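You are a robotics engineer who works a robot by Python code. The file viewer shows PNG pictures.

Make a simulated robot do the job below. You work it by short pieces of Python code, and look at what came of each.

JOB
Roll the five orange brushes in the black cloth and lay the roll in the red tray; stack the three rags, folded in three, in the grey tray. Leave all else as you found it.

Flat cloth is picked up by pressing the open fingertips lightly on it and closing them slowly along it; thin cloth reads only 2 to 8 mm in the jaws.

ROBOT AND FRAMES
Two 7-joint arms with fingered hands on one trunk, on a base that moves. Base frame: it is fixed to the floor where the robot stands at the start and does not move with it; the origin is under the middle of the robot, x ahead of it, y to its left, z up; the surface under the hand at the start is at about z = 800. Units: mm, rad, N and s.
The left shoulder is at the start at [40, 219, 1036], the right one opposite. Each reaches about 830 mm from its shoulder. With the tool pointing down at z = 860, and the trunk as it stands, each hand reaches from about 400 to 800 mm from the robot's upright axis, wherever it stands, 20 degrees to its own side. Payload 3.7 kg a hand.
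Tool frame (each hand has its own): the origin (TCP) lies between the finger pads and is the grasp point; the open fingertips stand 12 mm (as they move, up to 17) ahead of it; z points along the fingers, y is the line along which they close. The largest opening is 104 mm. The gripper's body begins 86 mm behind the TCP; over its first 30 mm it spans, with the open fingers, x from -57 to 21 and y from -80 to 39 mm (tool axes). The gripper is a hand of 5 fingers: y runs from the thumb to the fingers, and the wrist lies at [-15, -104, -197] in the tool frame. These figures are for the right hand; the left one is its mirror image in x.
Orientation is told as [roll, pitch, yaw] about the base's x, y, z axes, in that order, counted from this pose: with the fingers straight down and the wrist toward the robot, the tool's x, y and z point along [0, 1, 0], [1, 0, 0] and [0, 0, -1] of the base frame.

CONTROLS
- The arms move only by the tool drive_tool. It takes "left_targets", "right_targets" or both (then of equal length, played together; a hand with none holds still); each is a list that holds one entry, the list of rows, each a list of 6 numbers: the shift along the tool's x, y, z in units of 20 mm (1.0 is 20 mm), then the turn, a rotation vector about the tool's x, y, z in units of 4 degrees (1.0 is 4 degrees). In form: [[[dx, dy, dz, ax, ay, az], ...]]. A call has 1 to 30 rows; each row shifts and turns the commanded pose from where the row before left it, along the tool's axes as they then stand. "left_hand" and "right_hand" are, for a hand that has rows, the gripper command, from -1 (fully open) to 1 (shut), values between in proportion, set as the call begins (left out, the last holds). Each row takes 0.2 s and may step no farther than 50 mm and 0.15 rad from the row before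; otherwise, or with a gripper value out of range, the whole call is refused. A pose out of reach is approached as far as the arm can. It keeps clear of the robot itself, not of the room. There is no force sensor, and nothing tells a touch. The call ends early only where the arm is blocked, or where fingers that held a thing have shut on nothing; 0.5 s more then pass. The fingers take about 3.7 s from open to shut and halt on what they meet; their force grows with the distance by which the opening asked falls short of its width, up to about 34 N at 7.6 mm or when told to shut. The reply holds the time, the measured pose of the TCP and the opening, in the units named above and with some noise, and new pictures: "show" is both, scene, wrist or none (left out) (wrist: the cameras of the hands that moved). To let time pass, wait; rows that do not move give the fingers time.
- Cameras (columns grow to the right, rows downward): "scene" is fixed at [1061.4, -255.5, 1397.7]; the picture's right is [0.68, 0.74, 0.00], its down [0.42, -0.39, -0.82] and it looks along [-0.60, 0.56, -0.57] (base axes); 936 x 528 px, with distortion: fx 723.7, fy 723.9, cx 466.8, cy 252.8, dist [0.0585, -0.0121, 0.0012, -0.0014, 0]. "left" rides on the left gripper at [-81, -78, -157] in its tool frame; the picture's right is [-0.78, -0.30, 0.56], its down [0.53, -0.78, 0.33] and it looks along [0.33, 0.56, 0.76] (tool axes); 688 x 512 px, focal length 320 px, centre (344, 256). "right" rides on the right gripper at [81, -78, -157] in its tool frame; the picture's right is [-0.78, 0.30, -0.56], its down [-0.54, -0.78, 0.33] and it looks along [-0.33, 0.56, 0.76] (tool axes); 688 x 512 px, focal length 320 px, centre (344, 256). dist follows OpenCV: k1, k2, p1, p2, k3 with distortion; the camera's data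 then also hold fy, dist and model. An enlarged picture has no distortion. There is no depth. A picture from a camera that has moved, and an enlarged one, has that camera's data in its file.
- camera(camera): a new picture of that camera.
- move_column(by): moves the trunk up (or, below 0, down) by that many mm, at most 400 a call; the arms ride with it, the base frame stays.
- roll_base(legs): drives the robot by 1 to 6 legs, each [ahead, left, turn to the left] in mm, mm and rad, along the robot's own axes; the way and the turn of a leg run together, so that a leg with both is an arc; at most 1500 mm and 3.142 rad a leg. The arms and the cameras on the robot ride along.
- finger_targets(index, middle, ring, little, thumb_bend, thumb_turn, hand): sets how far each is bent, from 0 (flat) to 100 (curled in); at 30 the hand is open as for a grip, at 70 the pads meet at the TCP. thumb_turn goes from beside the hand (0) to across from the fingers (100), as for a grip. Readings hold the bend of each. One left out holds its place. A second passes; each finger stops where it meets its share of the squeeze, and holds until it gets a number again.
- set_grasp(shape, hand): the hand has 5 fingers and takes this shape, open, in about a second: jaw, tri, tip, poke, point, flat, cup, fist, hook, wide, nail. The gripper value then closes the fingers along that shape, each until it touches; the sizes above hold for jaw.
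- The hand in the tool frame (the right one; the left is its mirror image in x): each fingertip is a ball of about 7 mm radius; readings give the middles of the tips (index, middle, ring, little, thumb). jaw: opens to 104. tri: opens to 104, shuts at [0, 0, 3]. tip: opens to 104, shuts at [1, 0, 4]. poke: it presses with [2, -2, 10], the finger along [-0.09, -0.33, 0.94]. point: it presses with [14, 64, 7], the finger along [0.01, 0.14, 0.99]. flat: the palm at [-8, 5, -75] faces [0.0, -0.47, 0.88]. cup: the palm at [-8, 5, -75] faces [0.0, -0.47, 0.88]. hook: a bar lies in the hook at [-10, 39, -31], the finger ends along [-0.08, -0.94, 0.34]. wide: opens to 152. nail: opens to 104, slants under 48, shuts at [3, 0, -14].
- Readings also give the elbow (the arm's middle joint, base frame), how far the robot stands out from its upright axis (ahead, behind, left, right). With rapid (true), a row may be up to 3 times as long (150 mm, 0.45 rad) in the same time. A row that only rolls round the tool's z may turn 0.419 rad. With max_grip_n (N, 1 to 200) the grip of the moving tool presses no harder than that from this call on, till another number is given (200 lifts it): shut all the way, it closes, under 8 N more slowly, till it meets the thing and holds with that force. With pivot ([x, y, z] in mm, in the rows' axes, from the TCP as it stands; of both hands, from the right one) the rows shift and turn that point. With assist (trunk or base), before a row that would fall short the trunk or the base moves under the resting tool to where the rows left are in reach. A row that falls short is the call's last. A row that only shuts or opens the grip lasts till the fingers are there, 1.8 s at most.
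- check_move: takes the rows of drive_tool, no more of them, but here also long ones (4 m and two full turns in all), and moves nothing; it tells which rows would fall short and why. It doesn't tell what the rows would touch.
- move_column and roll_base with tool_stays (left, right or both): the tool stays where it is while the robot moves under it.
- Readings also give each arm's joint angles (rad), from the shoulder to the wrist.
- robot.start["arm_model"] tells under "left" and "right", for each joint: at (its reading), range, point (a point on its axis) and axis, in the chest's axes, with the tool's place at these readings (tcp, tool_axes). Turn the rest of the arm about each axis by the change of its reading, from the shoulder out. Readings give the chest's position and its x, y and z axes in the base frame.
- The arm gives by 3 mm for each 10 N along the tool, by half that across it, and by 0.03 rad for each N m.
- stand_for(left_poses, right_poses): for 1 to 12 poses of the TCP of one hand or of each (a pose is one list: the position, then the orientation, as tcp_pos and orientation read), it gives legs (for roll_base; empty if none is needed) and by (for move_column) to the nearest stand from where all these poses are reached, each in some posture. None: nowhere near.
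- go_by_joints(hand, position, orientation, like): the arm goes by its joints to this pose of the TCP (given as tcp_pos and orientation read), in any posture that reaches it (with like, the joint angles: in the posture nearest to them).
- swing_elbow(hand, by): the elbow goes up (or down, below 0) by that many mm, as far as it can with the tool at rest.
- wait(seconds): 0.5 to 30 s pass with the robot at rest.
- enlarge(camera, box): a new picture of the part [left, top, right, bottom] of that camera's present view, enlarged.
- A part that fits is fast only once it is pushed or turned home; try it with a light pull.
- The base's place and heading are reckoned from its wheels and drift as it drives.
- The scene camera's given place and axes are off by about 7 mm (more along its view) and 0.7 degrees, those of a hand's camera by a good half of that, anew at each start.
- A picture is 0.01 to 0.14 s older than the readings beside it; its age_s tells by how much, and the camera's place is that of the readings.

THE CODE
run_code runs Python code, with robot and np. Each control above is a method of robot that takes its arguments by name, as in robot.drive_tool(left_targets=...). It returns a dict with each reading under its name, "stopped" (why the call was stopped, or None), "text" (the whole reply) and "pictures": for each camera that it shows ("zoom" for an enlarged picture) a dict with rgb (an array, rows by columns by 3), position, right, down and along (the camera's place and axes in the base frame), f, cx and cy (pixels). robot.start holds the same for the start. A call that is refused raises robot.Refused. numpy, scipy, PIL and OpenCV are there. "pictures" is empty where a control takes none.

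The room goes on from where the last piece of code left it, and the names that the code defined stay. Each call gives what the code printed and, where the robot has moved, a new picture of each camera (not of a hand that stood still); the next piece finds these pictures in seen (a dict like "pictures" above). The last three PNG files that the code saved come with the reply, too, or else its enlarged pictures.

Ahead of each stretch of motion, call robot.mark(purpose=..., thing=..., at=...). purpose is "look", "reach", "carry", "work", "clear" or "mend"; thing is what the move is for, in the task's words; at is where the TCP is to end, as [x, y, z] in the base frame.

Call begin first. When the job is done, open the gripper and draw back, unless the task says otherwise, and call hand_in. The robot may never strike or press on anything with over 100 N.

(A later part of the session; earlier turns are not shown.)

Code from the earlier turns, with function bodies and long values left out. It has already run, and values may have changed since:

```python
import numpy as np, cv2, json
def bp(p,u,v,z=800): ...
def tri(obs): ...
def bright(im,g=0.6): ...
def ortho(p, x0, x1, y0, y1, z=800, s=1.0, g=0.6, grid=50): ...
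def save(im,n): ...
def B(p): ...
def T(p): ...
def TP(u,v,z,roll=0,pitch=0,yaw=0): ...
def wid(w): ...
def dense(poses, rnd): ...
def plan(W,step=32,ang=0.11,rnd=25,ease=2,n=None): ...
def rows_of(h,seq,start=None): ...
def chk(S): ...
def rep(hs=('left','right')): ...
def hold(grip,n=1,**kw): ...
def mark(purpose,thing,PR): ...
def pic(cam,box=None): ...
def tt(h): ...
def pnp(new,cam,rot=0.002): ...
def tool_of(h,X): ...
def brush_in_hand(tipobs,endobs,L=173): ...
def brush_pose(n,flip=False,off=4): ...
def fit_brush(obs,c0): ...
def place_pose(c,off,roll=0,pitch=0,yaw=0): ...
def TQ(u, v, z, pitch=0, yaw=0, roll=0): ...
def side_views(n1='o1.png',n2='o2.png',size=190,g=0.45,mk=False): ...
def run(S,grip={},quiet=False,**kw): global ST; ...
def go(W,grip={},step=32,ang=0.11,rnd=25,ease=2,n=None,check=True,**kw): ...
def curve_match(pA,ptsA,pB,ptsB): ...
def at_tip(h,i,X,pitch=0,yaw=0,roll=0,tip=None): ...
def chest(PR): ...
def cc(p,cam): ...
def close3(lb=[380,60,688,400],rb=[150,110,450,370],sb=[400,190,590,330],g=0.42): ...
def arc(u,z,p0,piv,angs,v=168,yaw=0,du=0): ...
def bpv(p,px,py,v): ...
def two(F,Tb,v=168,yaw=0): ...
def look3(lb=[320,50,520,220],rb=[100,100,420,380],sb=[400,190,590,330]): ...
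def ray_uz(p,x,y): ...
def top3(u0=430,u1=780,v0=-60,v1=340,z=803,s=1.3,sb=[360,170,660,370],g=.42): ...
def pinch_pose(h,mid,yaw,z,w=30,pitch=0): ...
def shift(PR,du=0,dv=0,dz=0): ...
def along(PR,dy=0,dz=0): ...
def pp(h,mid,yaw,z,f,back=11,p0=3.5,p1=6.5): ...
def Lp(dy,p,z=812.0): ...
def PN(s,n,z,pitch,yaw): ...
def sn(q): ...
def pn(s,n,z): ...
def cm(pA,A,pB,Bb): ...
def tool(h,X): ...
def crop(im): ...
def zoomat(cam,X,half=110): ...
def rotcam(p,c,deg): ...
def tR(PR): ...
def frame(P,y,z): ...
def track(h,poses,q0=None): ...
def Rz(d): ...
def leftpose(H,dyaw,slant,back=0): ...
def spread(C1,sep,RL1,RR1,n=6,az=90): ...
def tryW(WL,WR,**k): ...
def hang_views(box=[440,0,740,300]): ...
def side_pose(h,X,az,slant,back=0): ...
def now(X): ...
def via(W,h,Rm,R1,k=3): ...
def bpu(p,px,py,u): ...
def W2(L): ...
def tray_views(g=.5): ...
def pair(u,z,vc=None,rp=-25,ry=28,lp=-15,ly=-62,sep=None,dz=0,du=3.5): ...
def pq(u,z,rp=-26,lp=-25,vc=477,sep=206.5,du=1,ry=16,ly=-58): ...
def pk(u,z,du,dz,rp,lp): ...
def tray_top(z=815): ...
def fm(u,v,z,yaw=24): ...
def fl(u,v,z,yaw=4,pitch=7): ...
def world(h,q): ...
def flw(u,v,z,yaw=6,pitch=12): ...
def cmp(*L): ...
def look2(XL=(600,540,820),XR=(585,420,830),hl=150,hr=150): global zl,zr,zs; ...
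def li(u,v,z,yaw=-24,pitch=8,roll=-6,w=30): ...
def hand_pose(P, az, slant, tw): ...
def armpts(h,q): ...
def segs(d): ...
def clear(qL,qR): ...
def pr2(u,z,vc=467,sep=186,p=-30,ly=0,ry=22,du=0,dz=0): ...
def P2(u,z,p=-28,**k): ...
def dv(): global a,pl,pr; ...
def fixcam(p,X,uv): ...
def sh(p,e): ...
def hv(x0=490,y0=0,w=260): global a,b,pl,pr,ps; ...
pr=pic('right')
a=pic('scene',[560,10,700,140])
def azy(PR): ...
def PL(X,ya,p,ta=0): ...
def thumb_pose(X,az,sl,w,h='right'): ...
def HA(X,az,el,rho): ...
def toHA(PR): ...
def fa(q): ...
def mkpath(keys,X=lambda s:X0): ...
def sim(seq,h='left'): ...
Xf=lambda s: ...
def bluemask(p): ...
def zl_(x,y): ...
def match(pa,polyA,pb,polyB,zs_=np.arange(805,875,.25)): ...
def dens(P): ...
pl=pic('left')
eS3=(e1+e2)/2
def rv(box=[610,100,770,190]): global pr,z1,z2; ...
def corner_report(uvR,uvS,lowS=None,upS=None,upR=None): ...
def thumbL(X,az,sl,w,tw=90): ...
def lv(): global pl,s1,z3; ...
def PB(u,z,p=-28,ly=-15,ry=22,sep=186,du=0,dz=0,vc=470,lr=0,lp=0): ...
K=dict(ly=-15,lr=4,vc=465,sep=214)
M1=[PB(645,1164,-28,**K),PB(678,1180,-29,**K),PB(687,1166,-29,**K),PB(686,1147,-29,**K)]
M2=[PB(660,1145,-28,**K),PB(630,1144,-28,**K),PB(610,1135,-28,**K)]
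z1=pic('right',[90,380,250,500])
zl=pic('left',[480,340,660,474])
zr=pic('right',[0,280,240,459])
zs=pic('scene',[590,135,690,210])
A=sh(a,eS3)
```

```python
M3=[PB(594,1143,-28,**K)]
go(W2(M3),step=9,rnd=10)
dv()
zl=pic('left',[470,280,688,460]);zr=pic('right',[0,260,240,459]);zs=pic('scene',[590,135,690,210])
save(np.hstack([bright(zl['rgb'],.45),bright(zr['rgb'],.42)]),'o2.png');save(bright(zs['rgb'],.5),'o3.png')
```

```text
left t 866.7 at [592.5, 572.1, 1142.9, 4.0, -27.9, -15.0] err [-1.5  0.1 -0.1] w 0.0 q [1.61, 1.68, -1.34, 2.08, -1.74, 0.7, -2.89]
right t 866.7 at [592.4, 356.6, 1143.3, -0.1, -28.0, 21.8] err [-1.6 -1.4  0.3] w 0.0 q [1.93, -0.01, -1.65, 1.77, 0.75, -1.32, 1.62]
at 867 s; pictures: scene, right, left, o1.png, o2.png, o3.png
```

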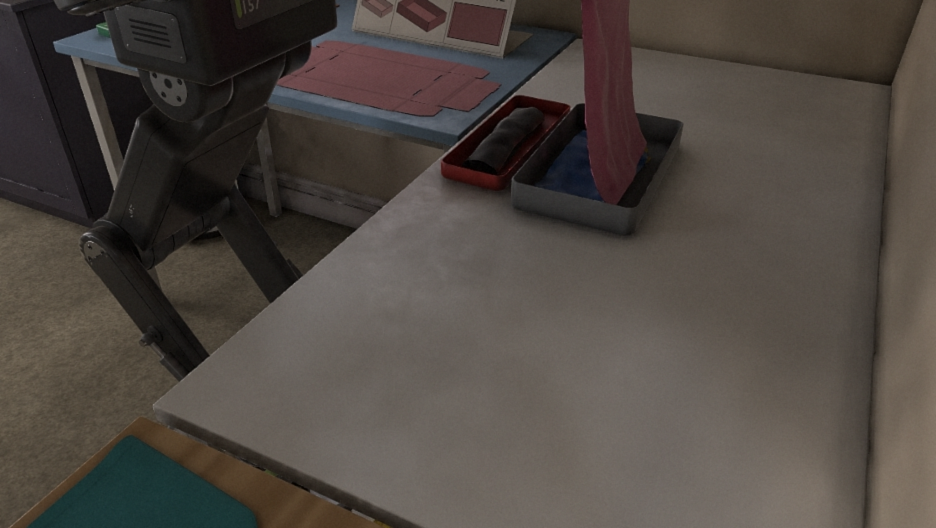

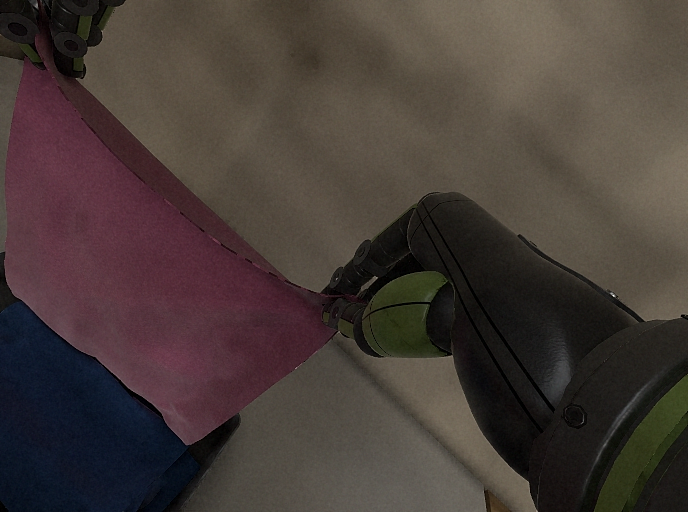

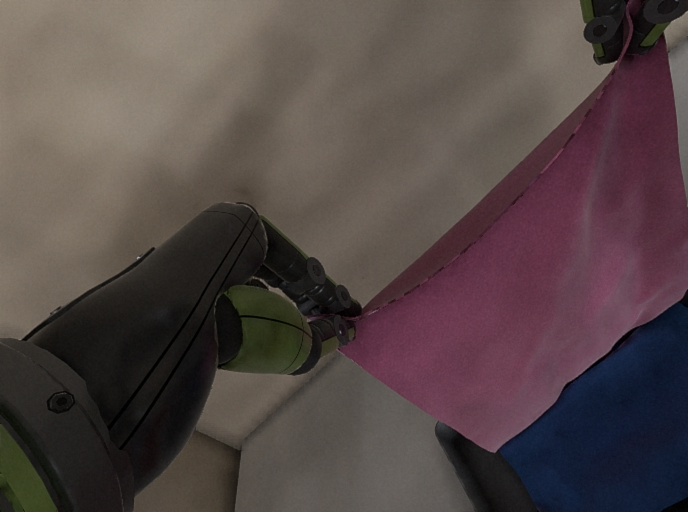

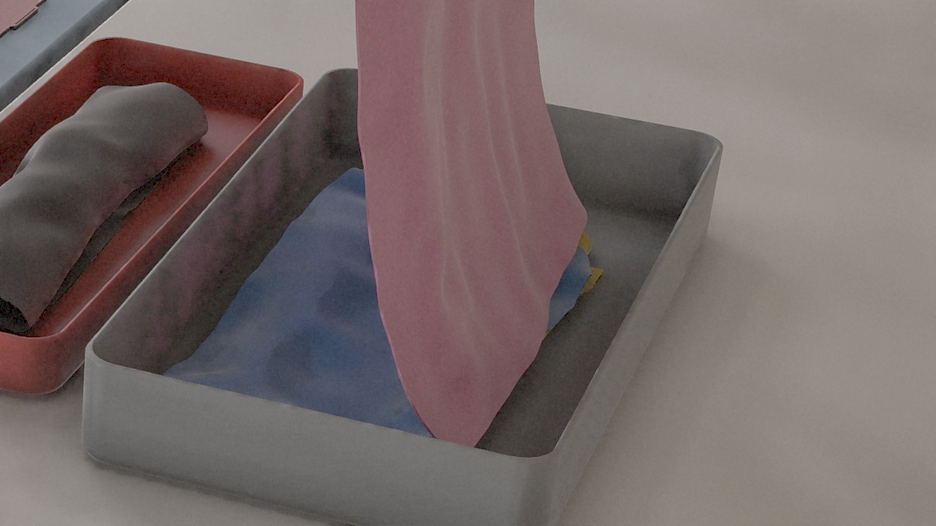

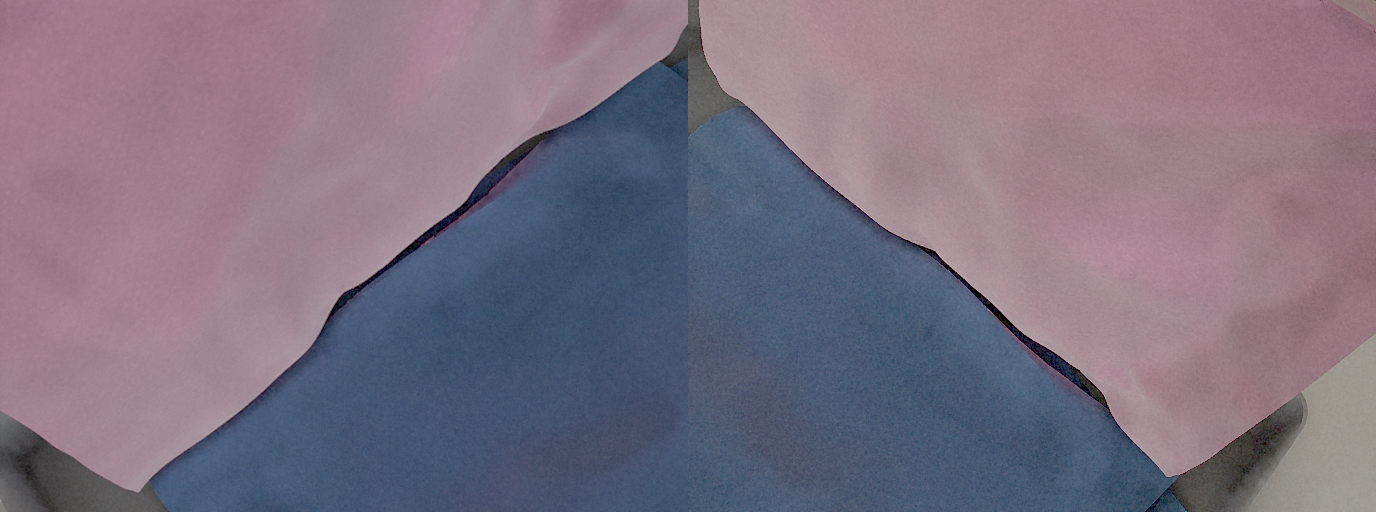

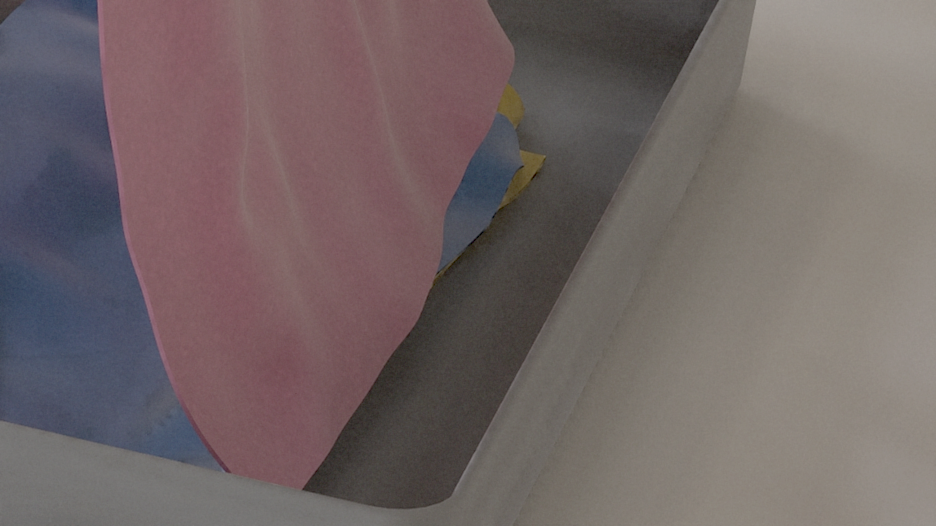

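```python
L2=[PB(587,1118,-28,**K),PB(574,1092,-28,**K),PB(557,1068,-28,**K),PB(557,1043,-28,**K),PB(582,1028,-25,**K),PB(603,1010,-23,**K)]
mark('work','pink rag: fold in three on the stack',L2[-1][0])
go(W2(L2),step=17,rnd=10)
dv()
```

```text
left t 870.0 at [600.9, 572.2, 1009.8, 3.8, -23.0, -14.6] err [-2.1  0.2 -0.2] w 0.0 q [1.55, 1.64, -1.7, 2.05, -2.11, 0.44, -2.67]
right t 870.0 at [601.5, 357.4, 1010.2, -0.0, -23.1, 21.9] err [-1.5 -0.6  0.2] w 0.0 q [1.46, -0.02, -1.61, 1.71, 0.41, -1.37, 1.48]
at 870 s; pictures: scene, right, left, o1.png, o2.png
```

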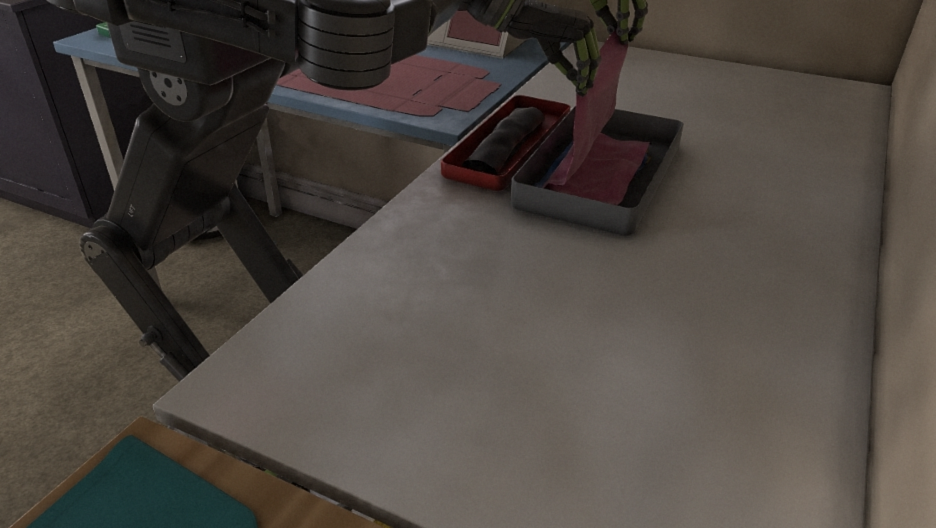

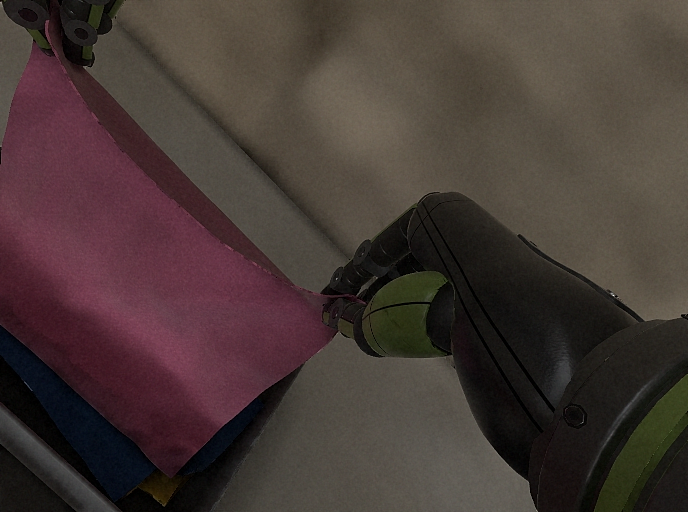

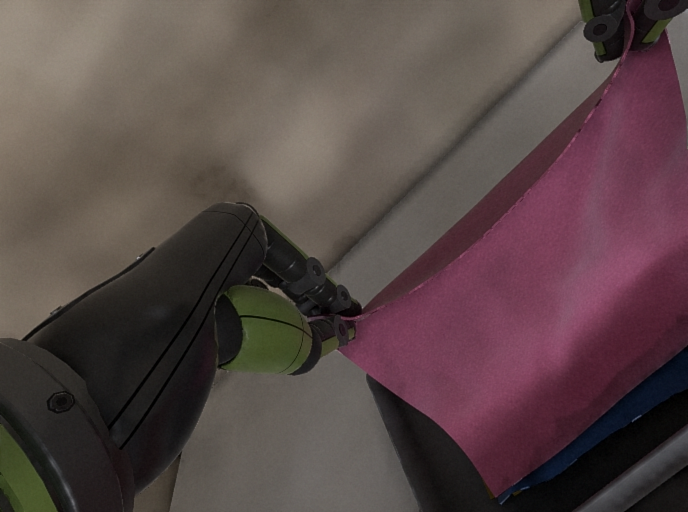

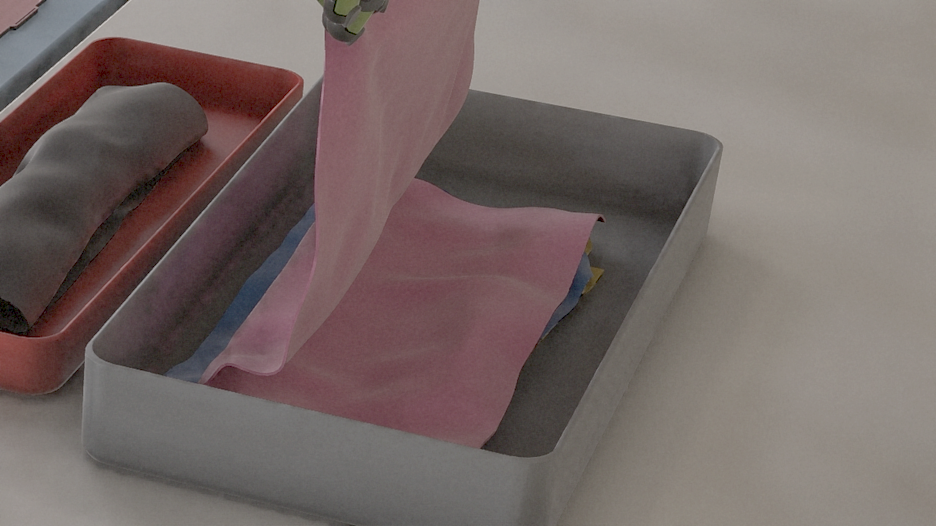

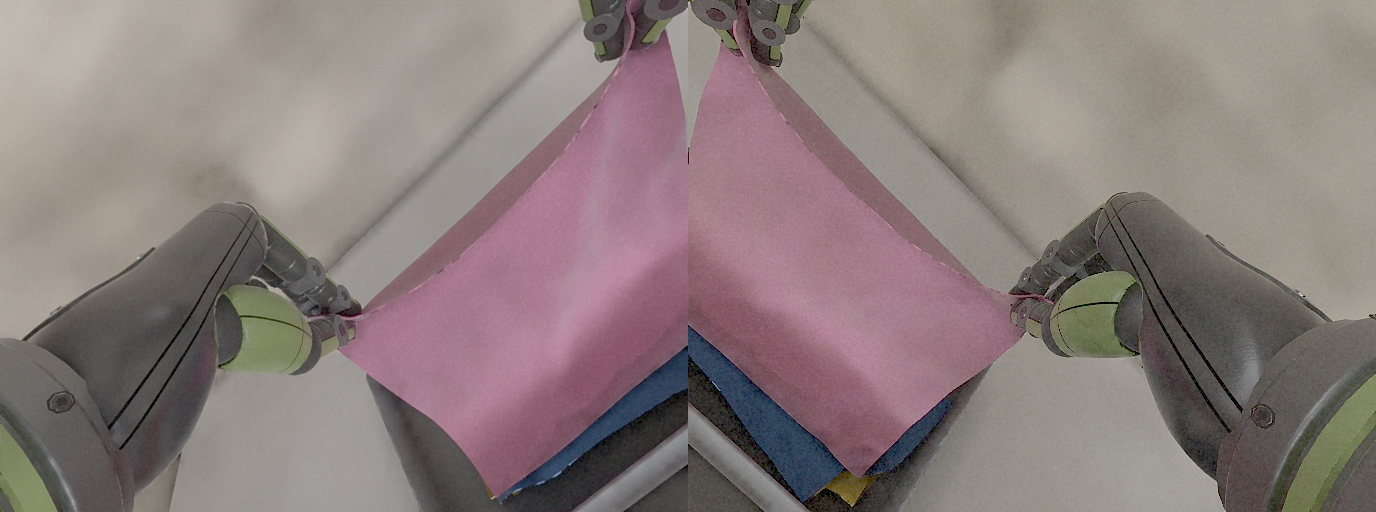

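```python
for z in (828,834):
    print(z,[bp(pl,x,y,z).round(0).tolist()[:2] for x,y in [(497,499),(560,452),(620,400),(686,348)]],[bp(pr,x,y,z).round(0).tolist()[:2] for x,y in [(2,327),(60,380),(120,432),(171,477)]])
print('blue',[bp(pl,x,y,820).round(0).tolist()[:2] for x,y in [(500,503),(570,465),(630,425),(686,388)]],[bp(pr,x,y,820).round(0).tolist()[:2] for x,y in [(2,360),(60,430),(115,500)]])
A=sh(a,eS3)
print([bp(A,x,y,824).round(0).tolist()[:2] for x,y in [(603,217),(578,265),(545,330),(520,380),(485,447)]])
o=ortho(A,480,760,280,680,z=826,s=2.2,g=.5,grid=50);save(o,'o1.png')
```

```text
828 [[554.0, 598.0], [555.0, 540.0], [558.0, 485.0], [560.0, 431.0]] [[547.0, 515.0], [550.0, 459.0], [554.0, 402.0], [556.0, 352.0]]
834 [[552.0, 597.0], [552.0, 540.0], [556.0, 486.0], [557.0, 433.0]] [[545.0, 512.0], [548.0, 458.0], [551.0, 402.0], [554.0, 352.0]]
blue [[554.0, 600.0], [548.0, 542.0], [547.0, 493.0], [546.0, 451.0]] [[537.0, 495.0], [534.0, 431.0], [529.0, 370.0]]
[[667.0, 604.0], [670.0, 548.0], [675.0, 479.0], [678.0, 429.0], [682.0, 367.0]]
at 870 s; pictures: o1.png
```

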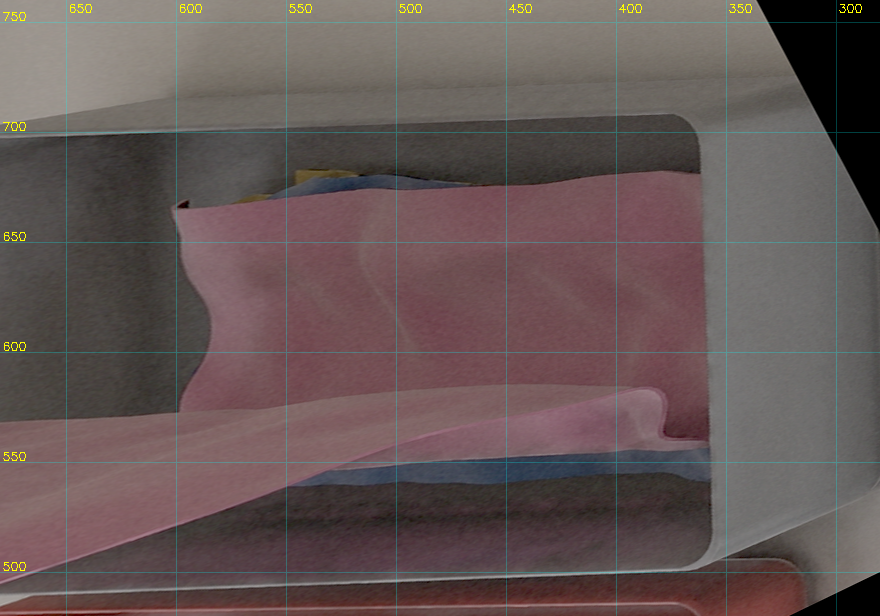

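```python
K=dict(ly=-15,lr=4,vc=465,sep=215)
L3=[PB(619,996,-22,**K),PB(652,966,-21,**K),PB(652,945,-20,**K),PB(640,926,-20,**K),PB(614,900,-19,**dict(K,ly=-13))]
print(chk(plan(W2(L3),step=17,rnd=10))['text'][:200])
mark('work','pink rag: fold in three on the stack',L3[-1][0])
go(W2(L3),step=17,rnd=10)
dv()
```

```text
every row is in reach
left fingertips at the last pose, as now bent (base frame): [[384.0, 741.0, 897.0], [383.0, 759.0, 899.0], [375.0, 775.0, 901.0], [371.0, 789.0, 915.0], [376.0, 748.0, 896.0]]
ri
left t 873.1 at [612.1, 571.8, 900.4, 3.9, -19.2, -13.0] err [-1.9 -0.7  0.4] w 0.0 q [1.23, 1.48, -1.69, 1.9, -2.71, 0.32, -2.12]
right t 873.1 at [612.1, 356.2, 900.5, -0.2, -18.9, 21.9] err [-1.9 -1.3  0.5] w 0.0 q [1.24, -0.04, -1.68, 1.54, 0.26, -1.23, 1.46]
at 873 s; pictures: scene, right, left, o1.png, o2.png
```

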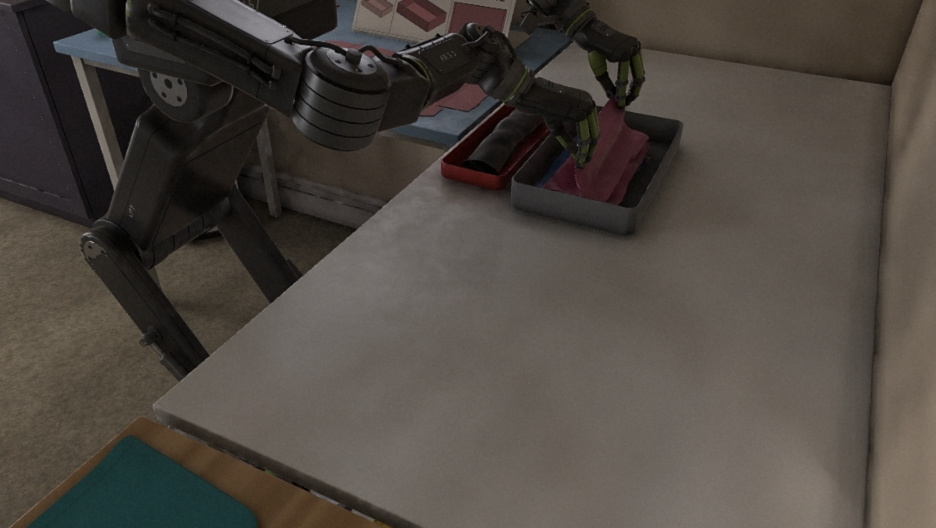

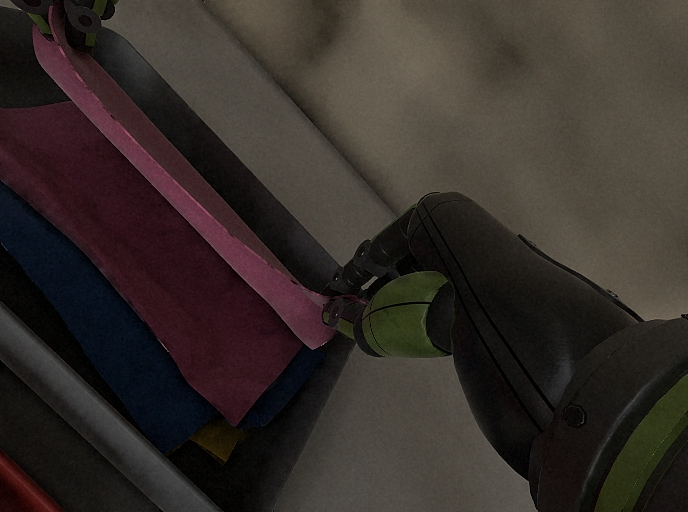

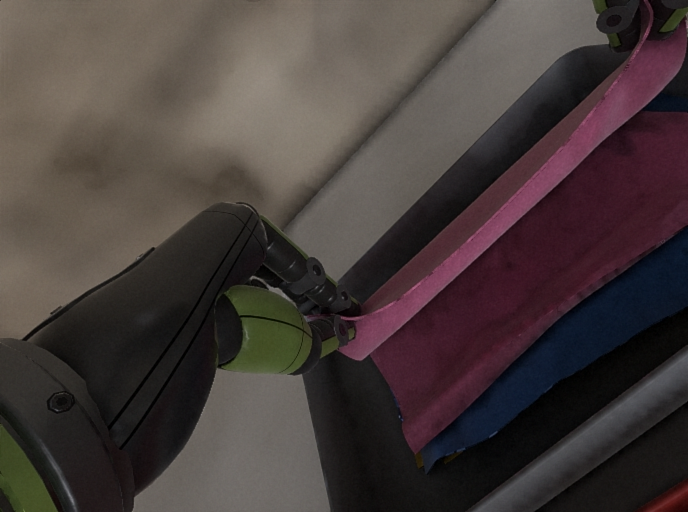

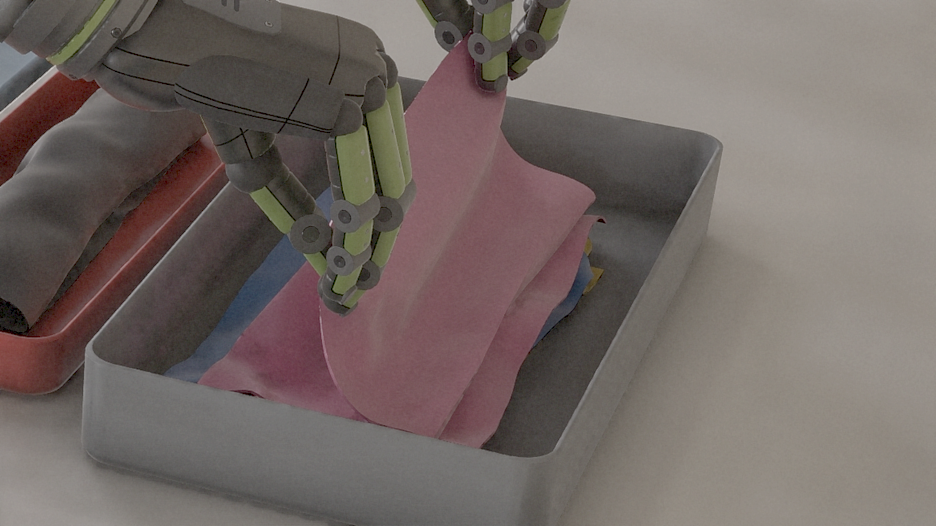

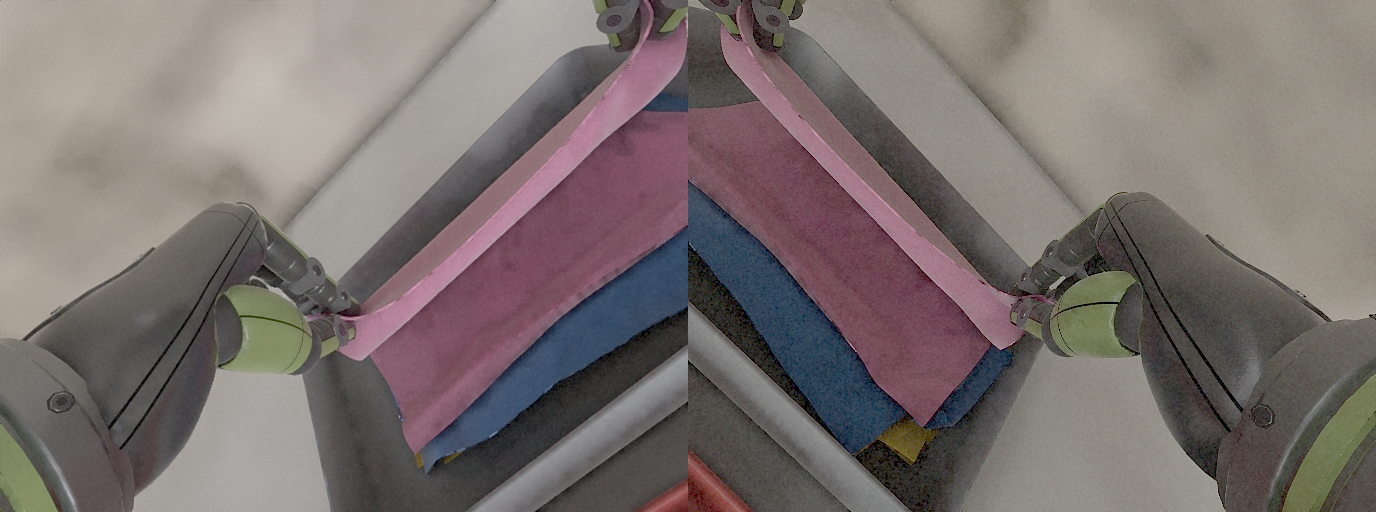

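```python
for z in (826,834):
    print(z,[bp(pl,x,y,z).round(0).tolist()[:2] for x,y in [(417,453),(480,398),(560,322),(630,268),(686,228)]],[bp(pr,x,y,z).round(0).tolist()[:2] for x,y in [(2,182),(70,240),(140,320),(190,385),(235,427)]])
A=sh(a,eS3)
for z in (832,840):print([bp(A,x,y,z).round(0).tolist()[:2] for x,y in [(595,197),(560,245),(510,310),(480,370),(440,435)]])
print('fold1 left corner',tri([(pl,417,453)]+[(pr,*xy) for xy in []]) if False else '')
print('right corner',tri([(pr,235,427),(A,200,382)]))
print(tt('left').round(0),tt('right').round(0))
o=ortho(A,480,760,280,680,z=832,s=2.2,g=.5,grid=50);save(o,'o1.png')
```

```text
826 [[562.0, 597.0], [565.0, 546.0], [571.0, 485.0], [571.0, 441.0], [569.0, 410.0]] [[562.0, 544.0], [567.0, 496.0], [564.0, 433.0], [560.0, 385.0], [562.0, 349.0]]
834 [[558.0, 593.0], [561.0, 544.0], [567.0, 486.0], [566.0, 444.0], [565.0, 414.0]] [[558.0, 538.0], [563.0, 491.0], [561.0, 431.0], [556.0, 385.0], [558.0, 350.0]]
[[661.0, 607.0], [660.0, 548.0], [659.0, 475.0], [664.0, 415.0], [666.0, 354.0]]
[[664.0, 589.0], [664.0, 532.0], [662.0, 459.0], [667.0, 401.0], [669.0, 341.0]]
fold1 left corner 
right corner (array([560.21483076, 350.03256955, 830.79058159]), [0.9, 0.9])
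[[614. 565. 897.]
 [619. 582. 899.]
 [617. 599. 901.]
 [618. 613. 916.]
 [609. 574. 897.]] [[619. 365. 898.]
 [615. 345. 896.]
 [622. 331. 900.]
 [625. 316. 912.]
 [611. 356. 899.]]
at 873 s; pictures: o1.png
```

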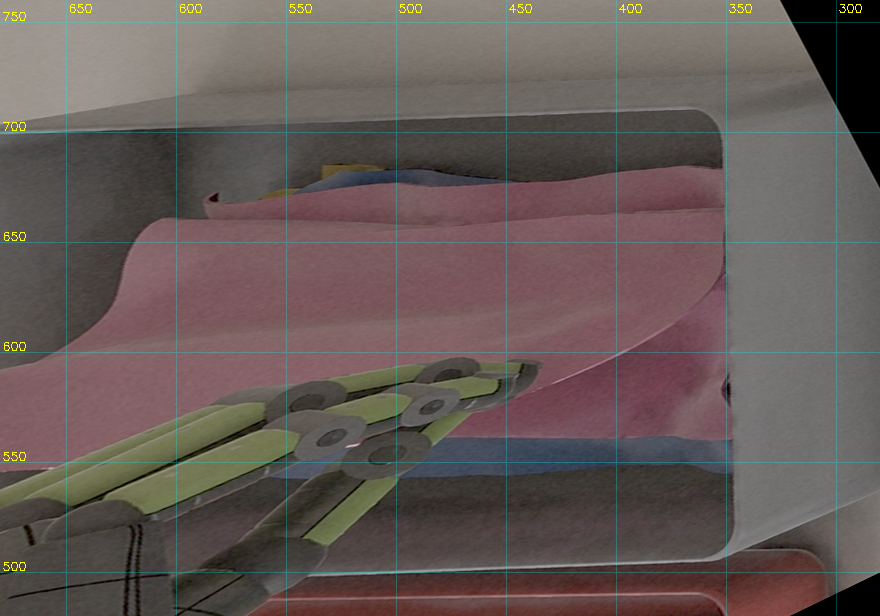

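```python
def PB2(u,z,p,ly=-12,ry=22,sep=215,du=0,dz=0,vc=465,lr=4,rr=0,lp=0):
    return TP(u+du/2,vc+sep/2,z+dz/2,lr,p+lp,ly),TP(u-du/2,vc-sep/2,z-dz/2,rr,p,ry)
L4=[PB2(595,877,-17,ry=23,du=-4,vc=467,rr=-3),PB2(583,860,-14,ry=24,du=-6,vc=468,rr=-6),PB2(577,849,-12,ry=24,du=-7,vc=468,rr=-7,dz=1)]
S=plan(W2(L4),step=12,rnd=10);print(chk(S)['text'][:600])
import re
t=chk(S)['text']
for l in t.split('\n')[1:3]:
    print(T(np.array(eval(l.split(': ')[-1]))).round(0).tolist())
r=sim(S['left'],'left');print(type(r), r[-1] if isinstance(r,list) else r)
```

```text
every row is in reach
left fingertips at the last pose, as now bent (base frame): [[344.0, 730.0, 846.0], [343.0, 748.0, 848.0], [335.0, 764.0, 851.0], [333.0, 778.0, 865.0], [336.0, 737.0, 846.0]]
right fingertips at the last pose, as now bent (base frame): [[424.0, 546.0, 845.0], [427.0, 525.0, 847.0], [439.0, 516.0, 853.0], [447.0, 505.0, 866.0], [420.0, 536.0, 847.0]]
[[573.0, 568.0, 846.0], [578.0, 586.0, 848.0], [576.0, 603.0, 851.0], [579.0, 617.0, 865.0], [568.0, 578.0, 846.0]]
[[585.0, 368.0, 845.0], [581.0, 347.0, 847.0], [589.0, 335.0, 853.0], [593.0, 322.0, 866.0], [578.0, 360.0, 847.0]]
<class 'tuple'> (array([[ 1.229     ,  1.48      , -1.688     ,  1.902     , -2.71      ,
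         0.318     , -2.122     ],
       [ 1.22403521,  1.47403292, -1.69261227,  1.89023623, -2.70995015,
         0.31261699, -2.12283972],
       [ 1.20861054,  1.47834394, -1.69267655,  1.89671125, -2.74000963,
         0.31579043, -2.09455193],
       [ 1.18506367,  1.4843228 , -1.69308655,  1.90605638, -2.78709444,
         0.32095311, -2.05022564],
       [ 1.16738967,  1.48771196, -1.69799061,  1.91227828, -2.8146262 ,
         0.32715677, -2.0248471 ],
       [ 1.16018159,  1.48744845, -1.70946108,  1.91385654, -2.80484082,
         0.33394682, -2.03571437],
       [ 1.15740023,  1.48425604, -1.72333269,  1.9124999 , -2.77870516,
         0.34185273, -2.06190806],
       [ 1.15697679,  1.47965707, -1.73303684,  1.90966017, -2.75649401,
         0.34864196, -2.08316644],
       [ 1.15698954,  1.47697365, -1.73791242,  1.90787661, -2.74491538,
         0.35222931, -2.09404802]]), np.float64(0.0008790896140526633), np.float64(0.047084811988915565))
at 873 s; pictures: scene
```

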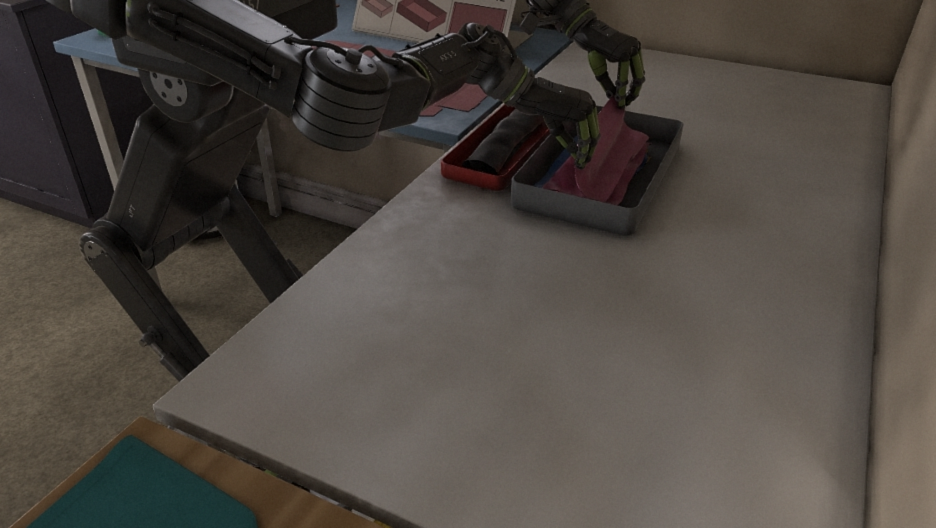

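```python
mark('work','pink rag: fold in three on the stack',L4[-1][0])
run(S)
dv()
```

```text
left t 875.3 at [571.8, 575.1, 849.3, 3.8, -12.0, -12.0] err [-1.7 -0.4 -0.2] w 0.0 q [1.15, 1.48, -1.73, 1.92, -2.75, 0.36, -2.09]
right t 875.3 at [578.3, 360.0, 849.0, -7.1, -12.2, 23.9] err [-2.2 -0.5  0.5] w 0.0 q [1.04, -0.12, -1.6, 1.45, 0.19, -1.34, 1.25]
at 875 s; pictures: scene, right, left, o1.png, o2.png
```

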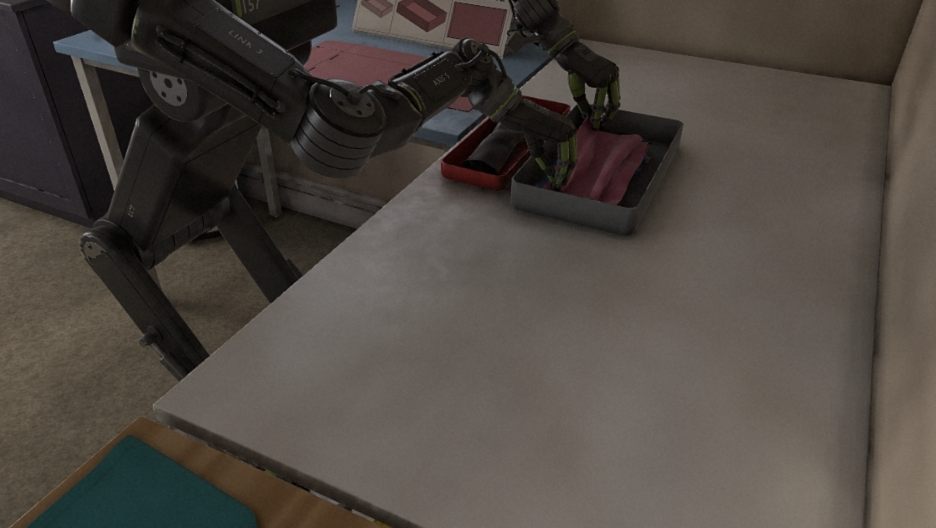

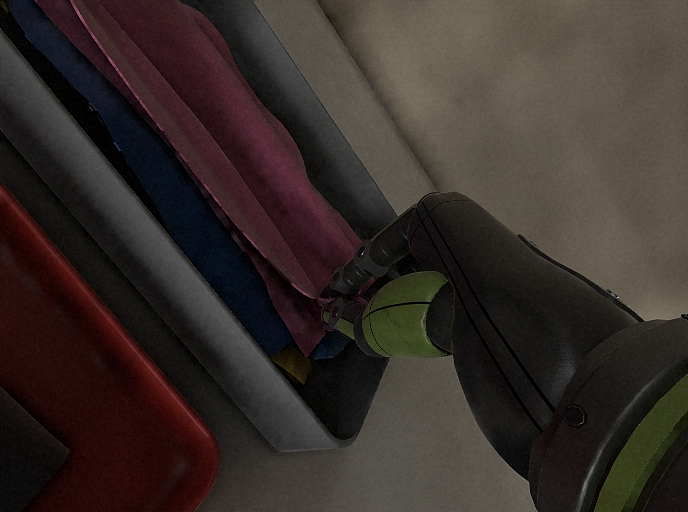

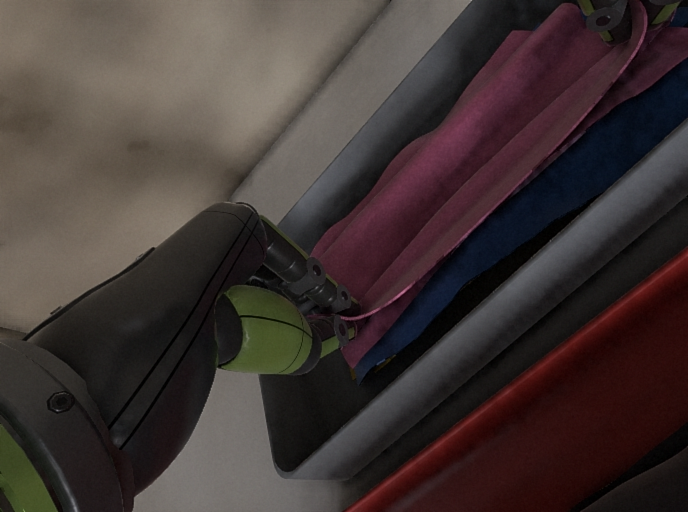

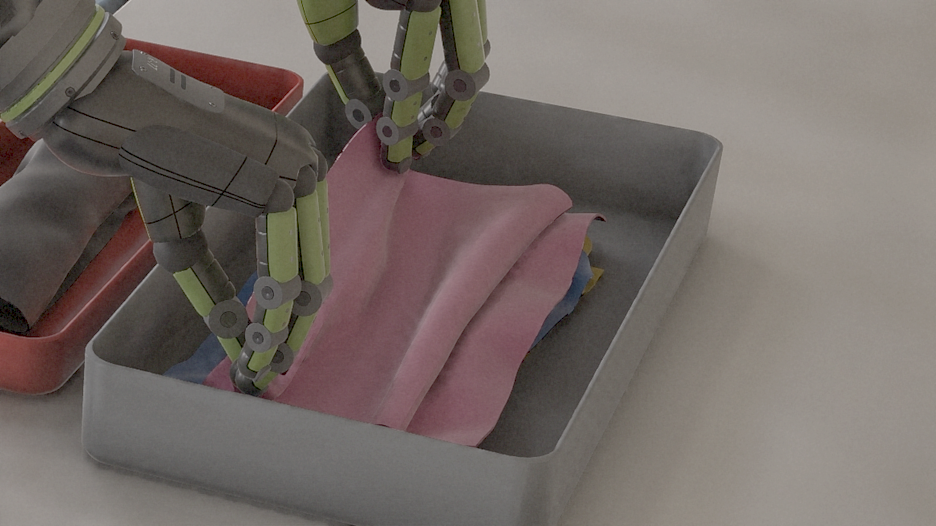

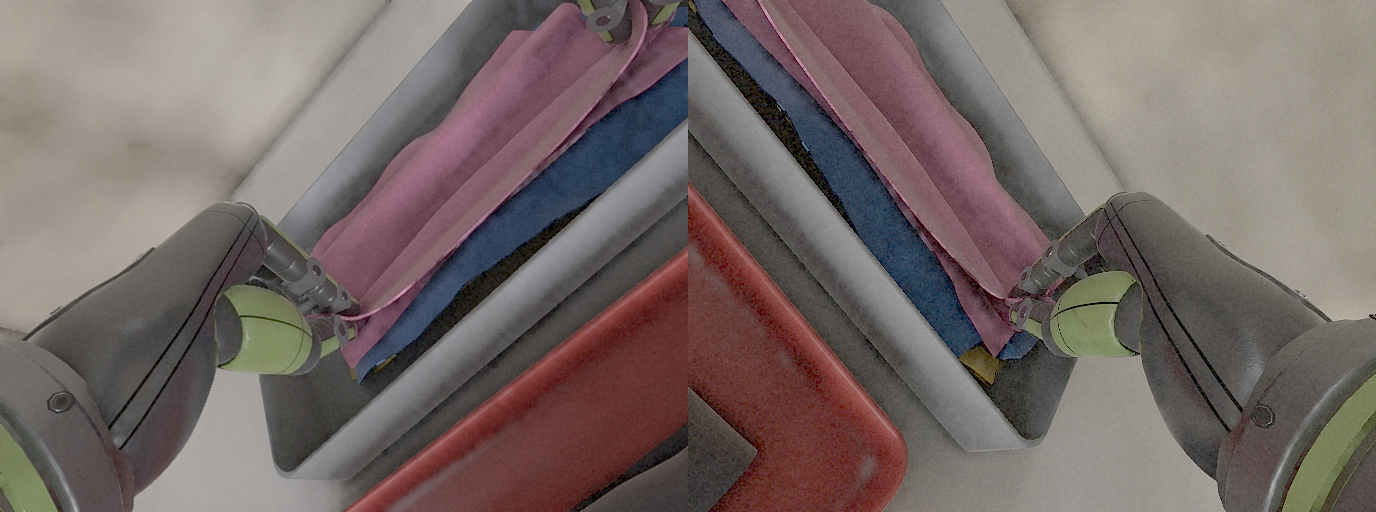

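```python
A=sh(a,eS3)
zs=pic('scene',[545,120,665,210]);Z=sh(zs,eS3)
zl=pic('left',[290,0,688,400]);zr=pic('right',[0,0,398,400])
save(bright(zs['rgb'],.5),'o1.png');save(np.hstack([bright(zl['rgb'],.45),bright(zr['rgb'],.42)]),'o2.png')
for z in (832,838,844):print(z,[bp(A,x,y,z).round(0).tolist()[:2] for x,y in [(571,205),(520,258),(470,325),(435,380),(408,428)]])
o=ortho(A,480,760,280,680,z=836,s=2.2,g=.5,grid=50);save(o,'o3.png')
```

```text
832 [[653.0, 592.0], [648.0, 526.0], [647.0, 453.0], [649.0, 398.0], [652.0, 354.0]]
838 [[656.0, 580.0], [651.0, 514.0], [650.0, 441.0], [652.0, 387.0], [655.0, 343.0]]
844 [[658.0, 567.0], [653.0, 503.0], [653.0, 430.0], [655.0, 376.0], [658.0, 333.0]]
at 875 s; pictures: o1.png, o2.png, o3.png
```

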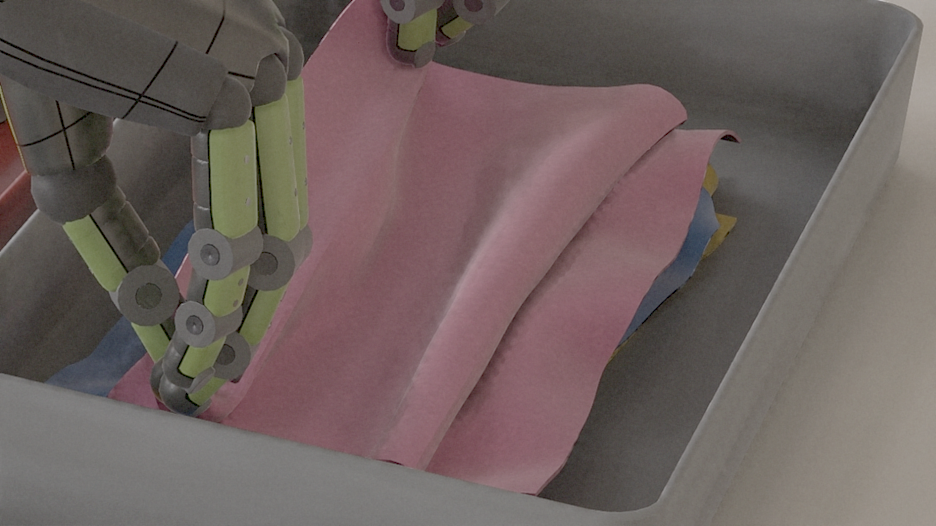

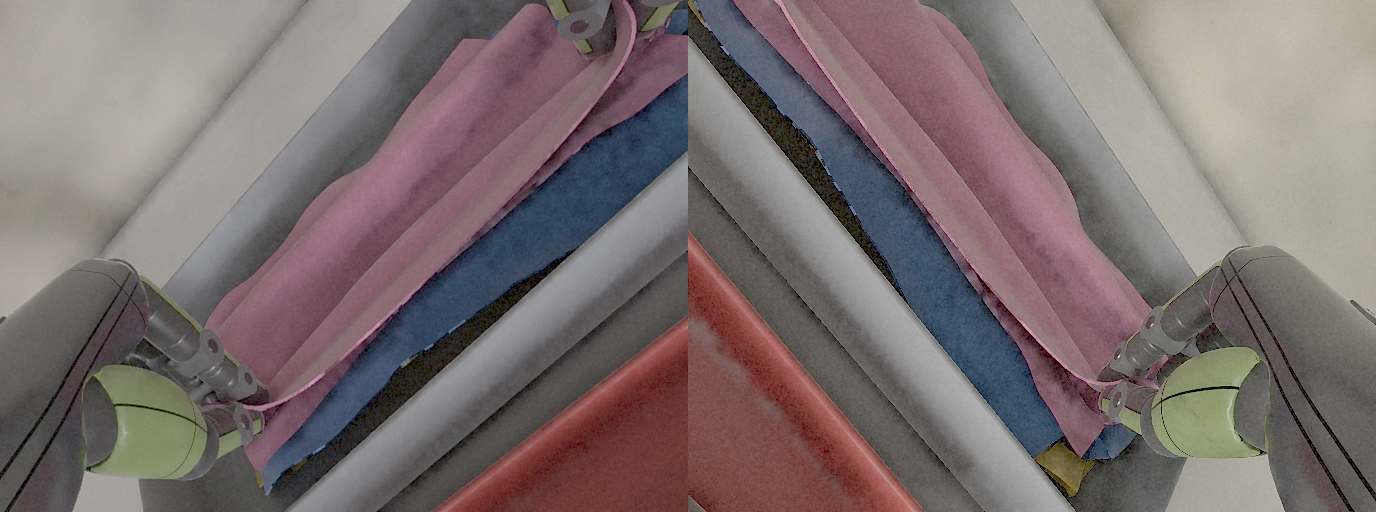

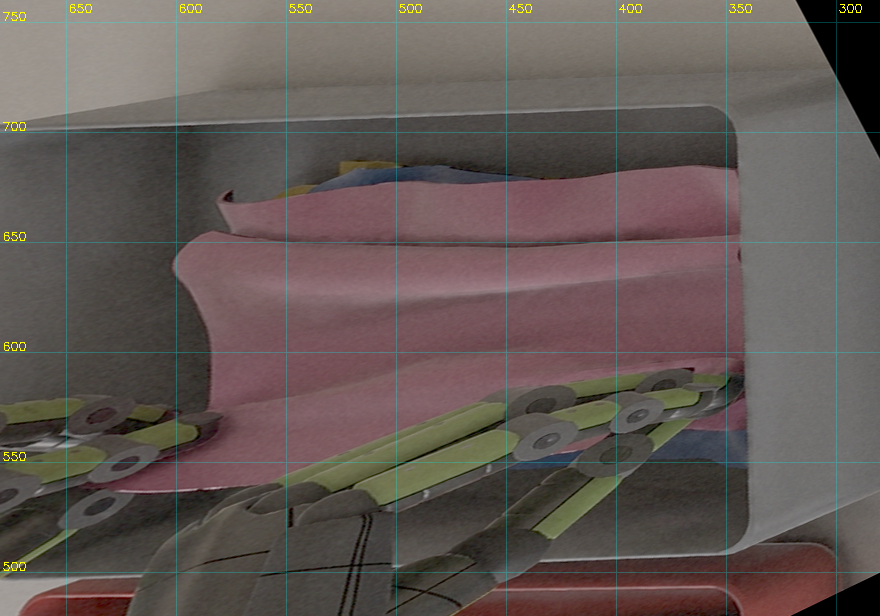

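```python
L5=[PB2(584,854,-13,ry=24,du=-7,vc=468,rr=-7,dz=1),PB2(591,851,-14,ry=24,du=-7,vc=468,rr=-7,dz=1)]
mark('work','pink rag: line up the top layer',L5[-1][0])
go(W2(L5),step=8,rnd=6,ease=1)
dv();A=sh(a,eS3)
o=ortho(A,480,760,280,680,z=836,s=2.2,g=.5,grid=50);save(o,'o3.png')
```

```text
left t 876.2 at [585.8, 575.1, 851.8, 4.0, -13.7, -12.2] err [-1.7 -0.4  0.3] w 0.0 q [1.14, 1.46, -1.71, 1.89, -2.8, 0.34, -2.05]
right t 876.2 at [592.3, 359.7, 851.2, -6.9, -13.8, 24.0] err [-2.2 -0.8  0.7] w 0.0 q [1.04, -0.11, -1.59, 1.43, 0.17, -1.3, 1.25]
at 876 s; pictures: scene, right, left, o1.png, o2.png, o3.png
```

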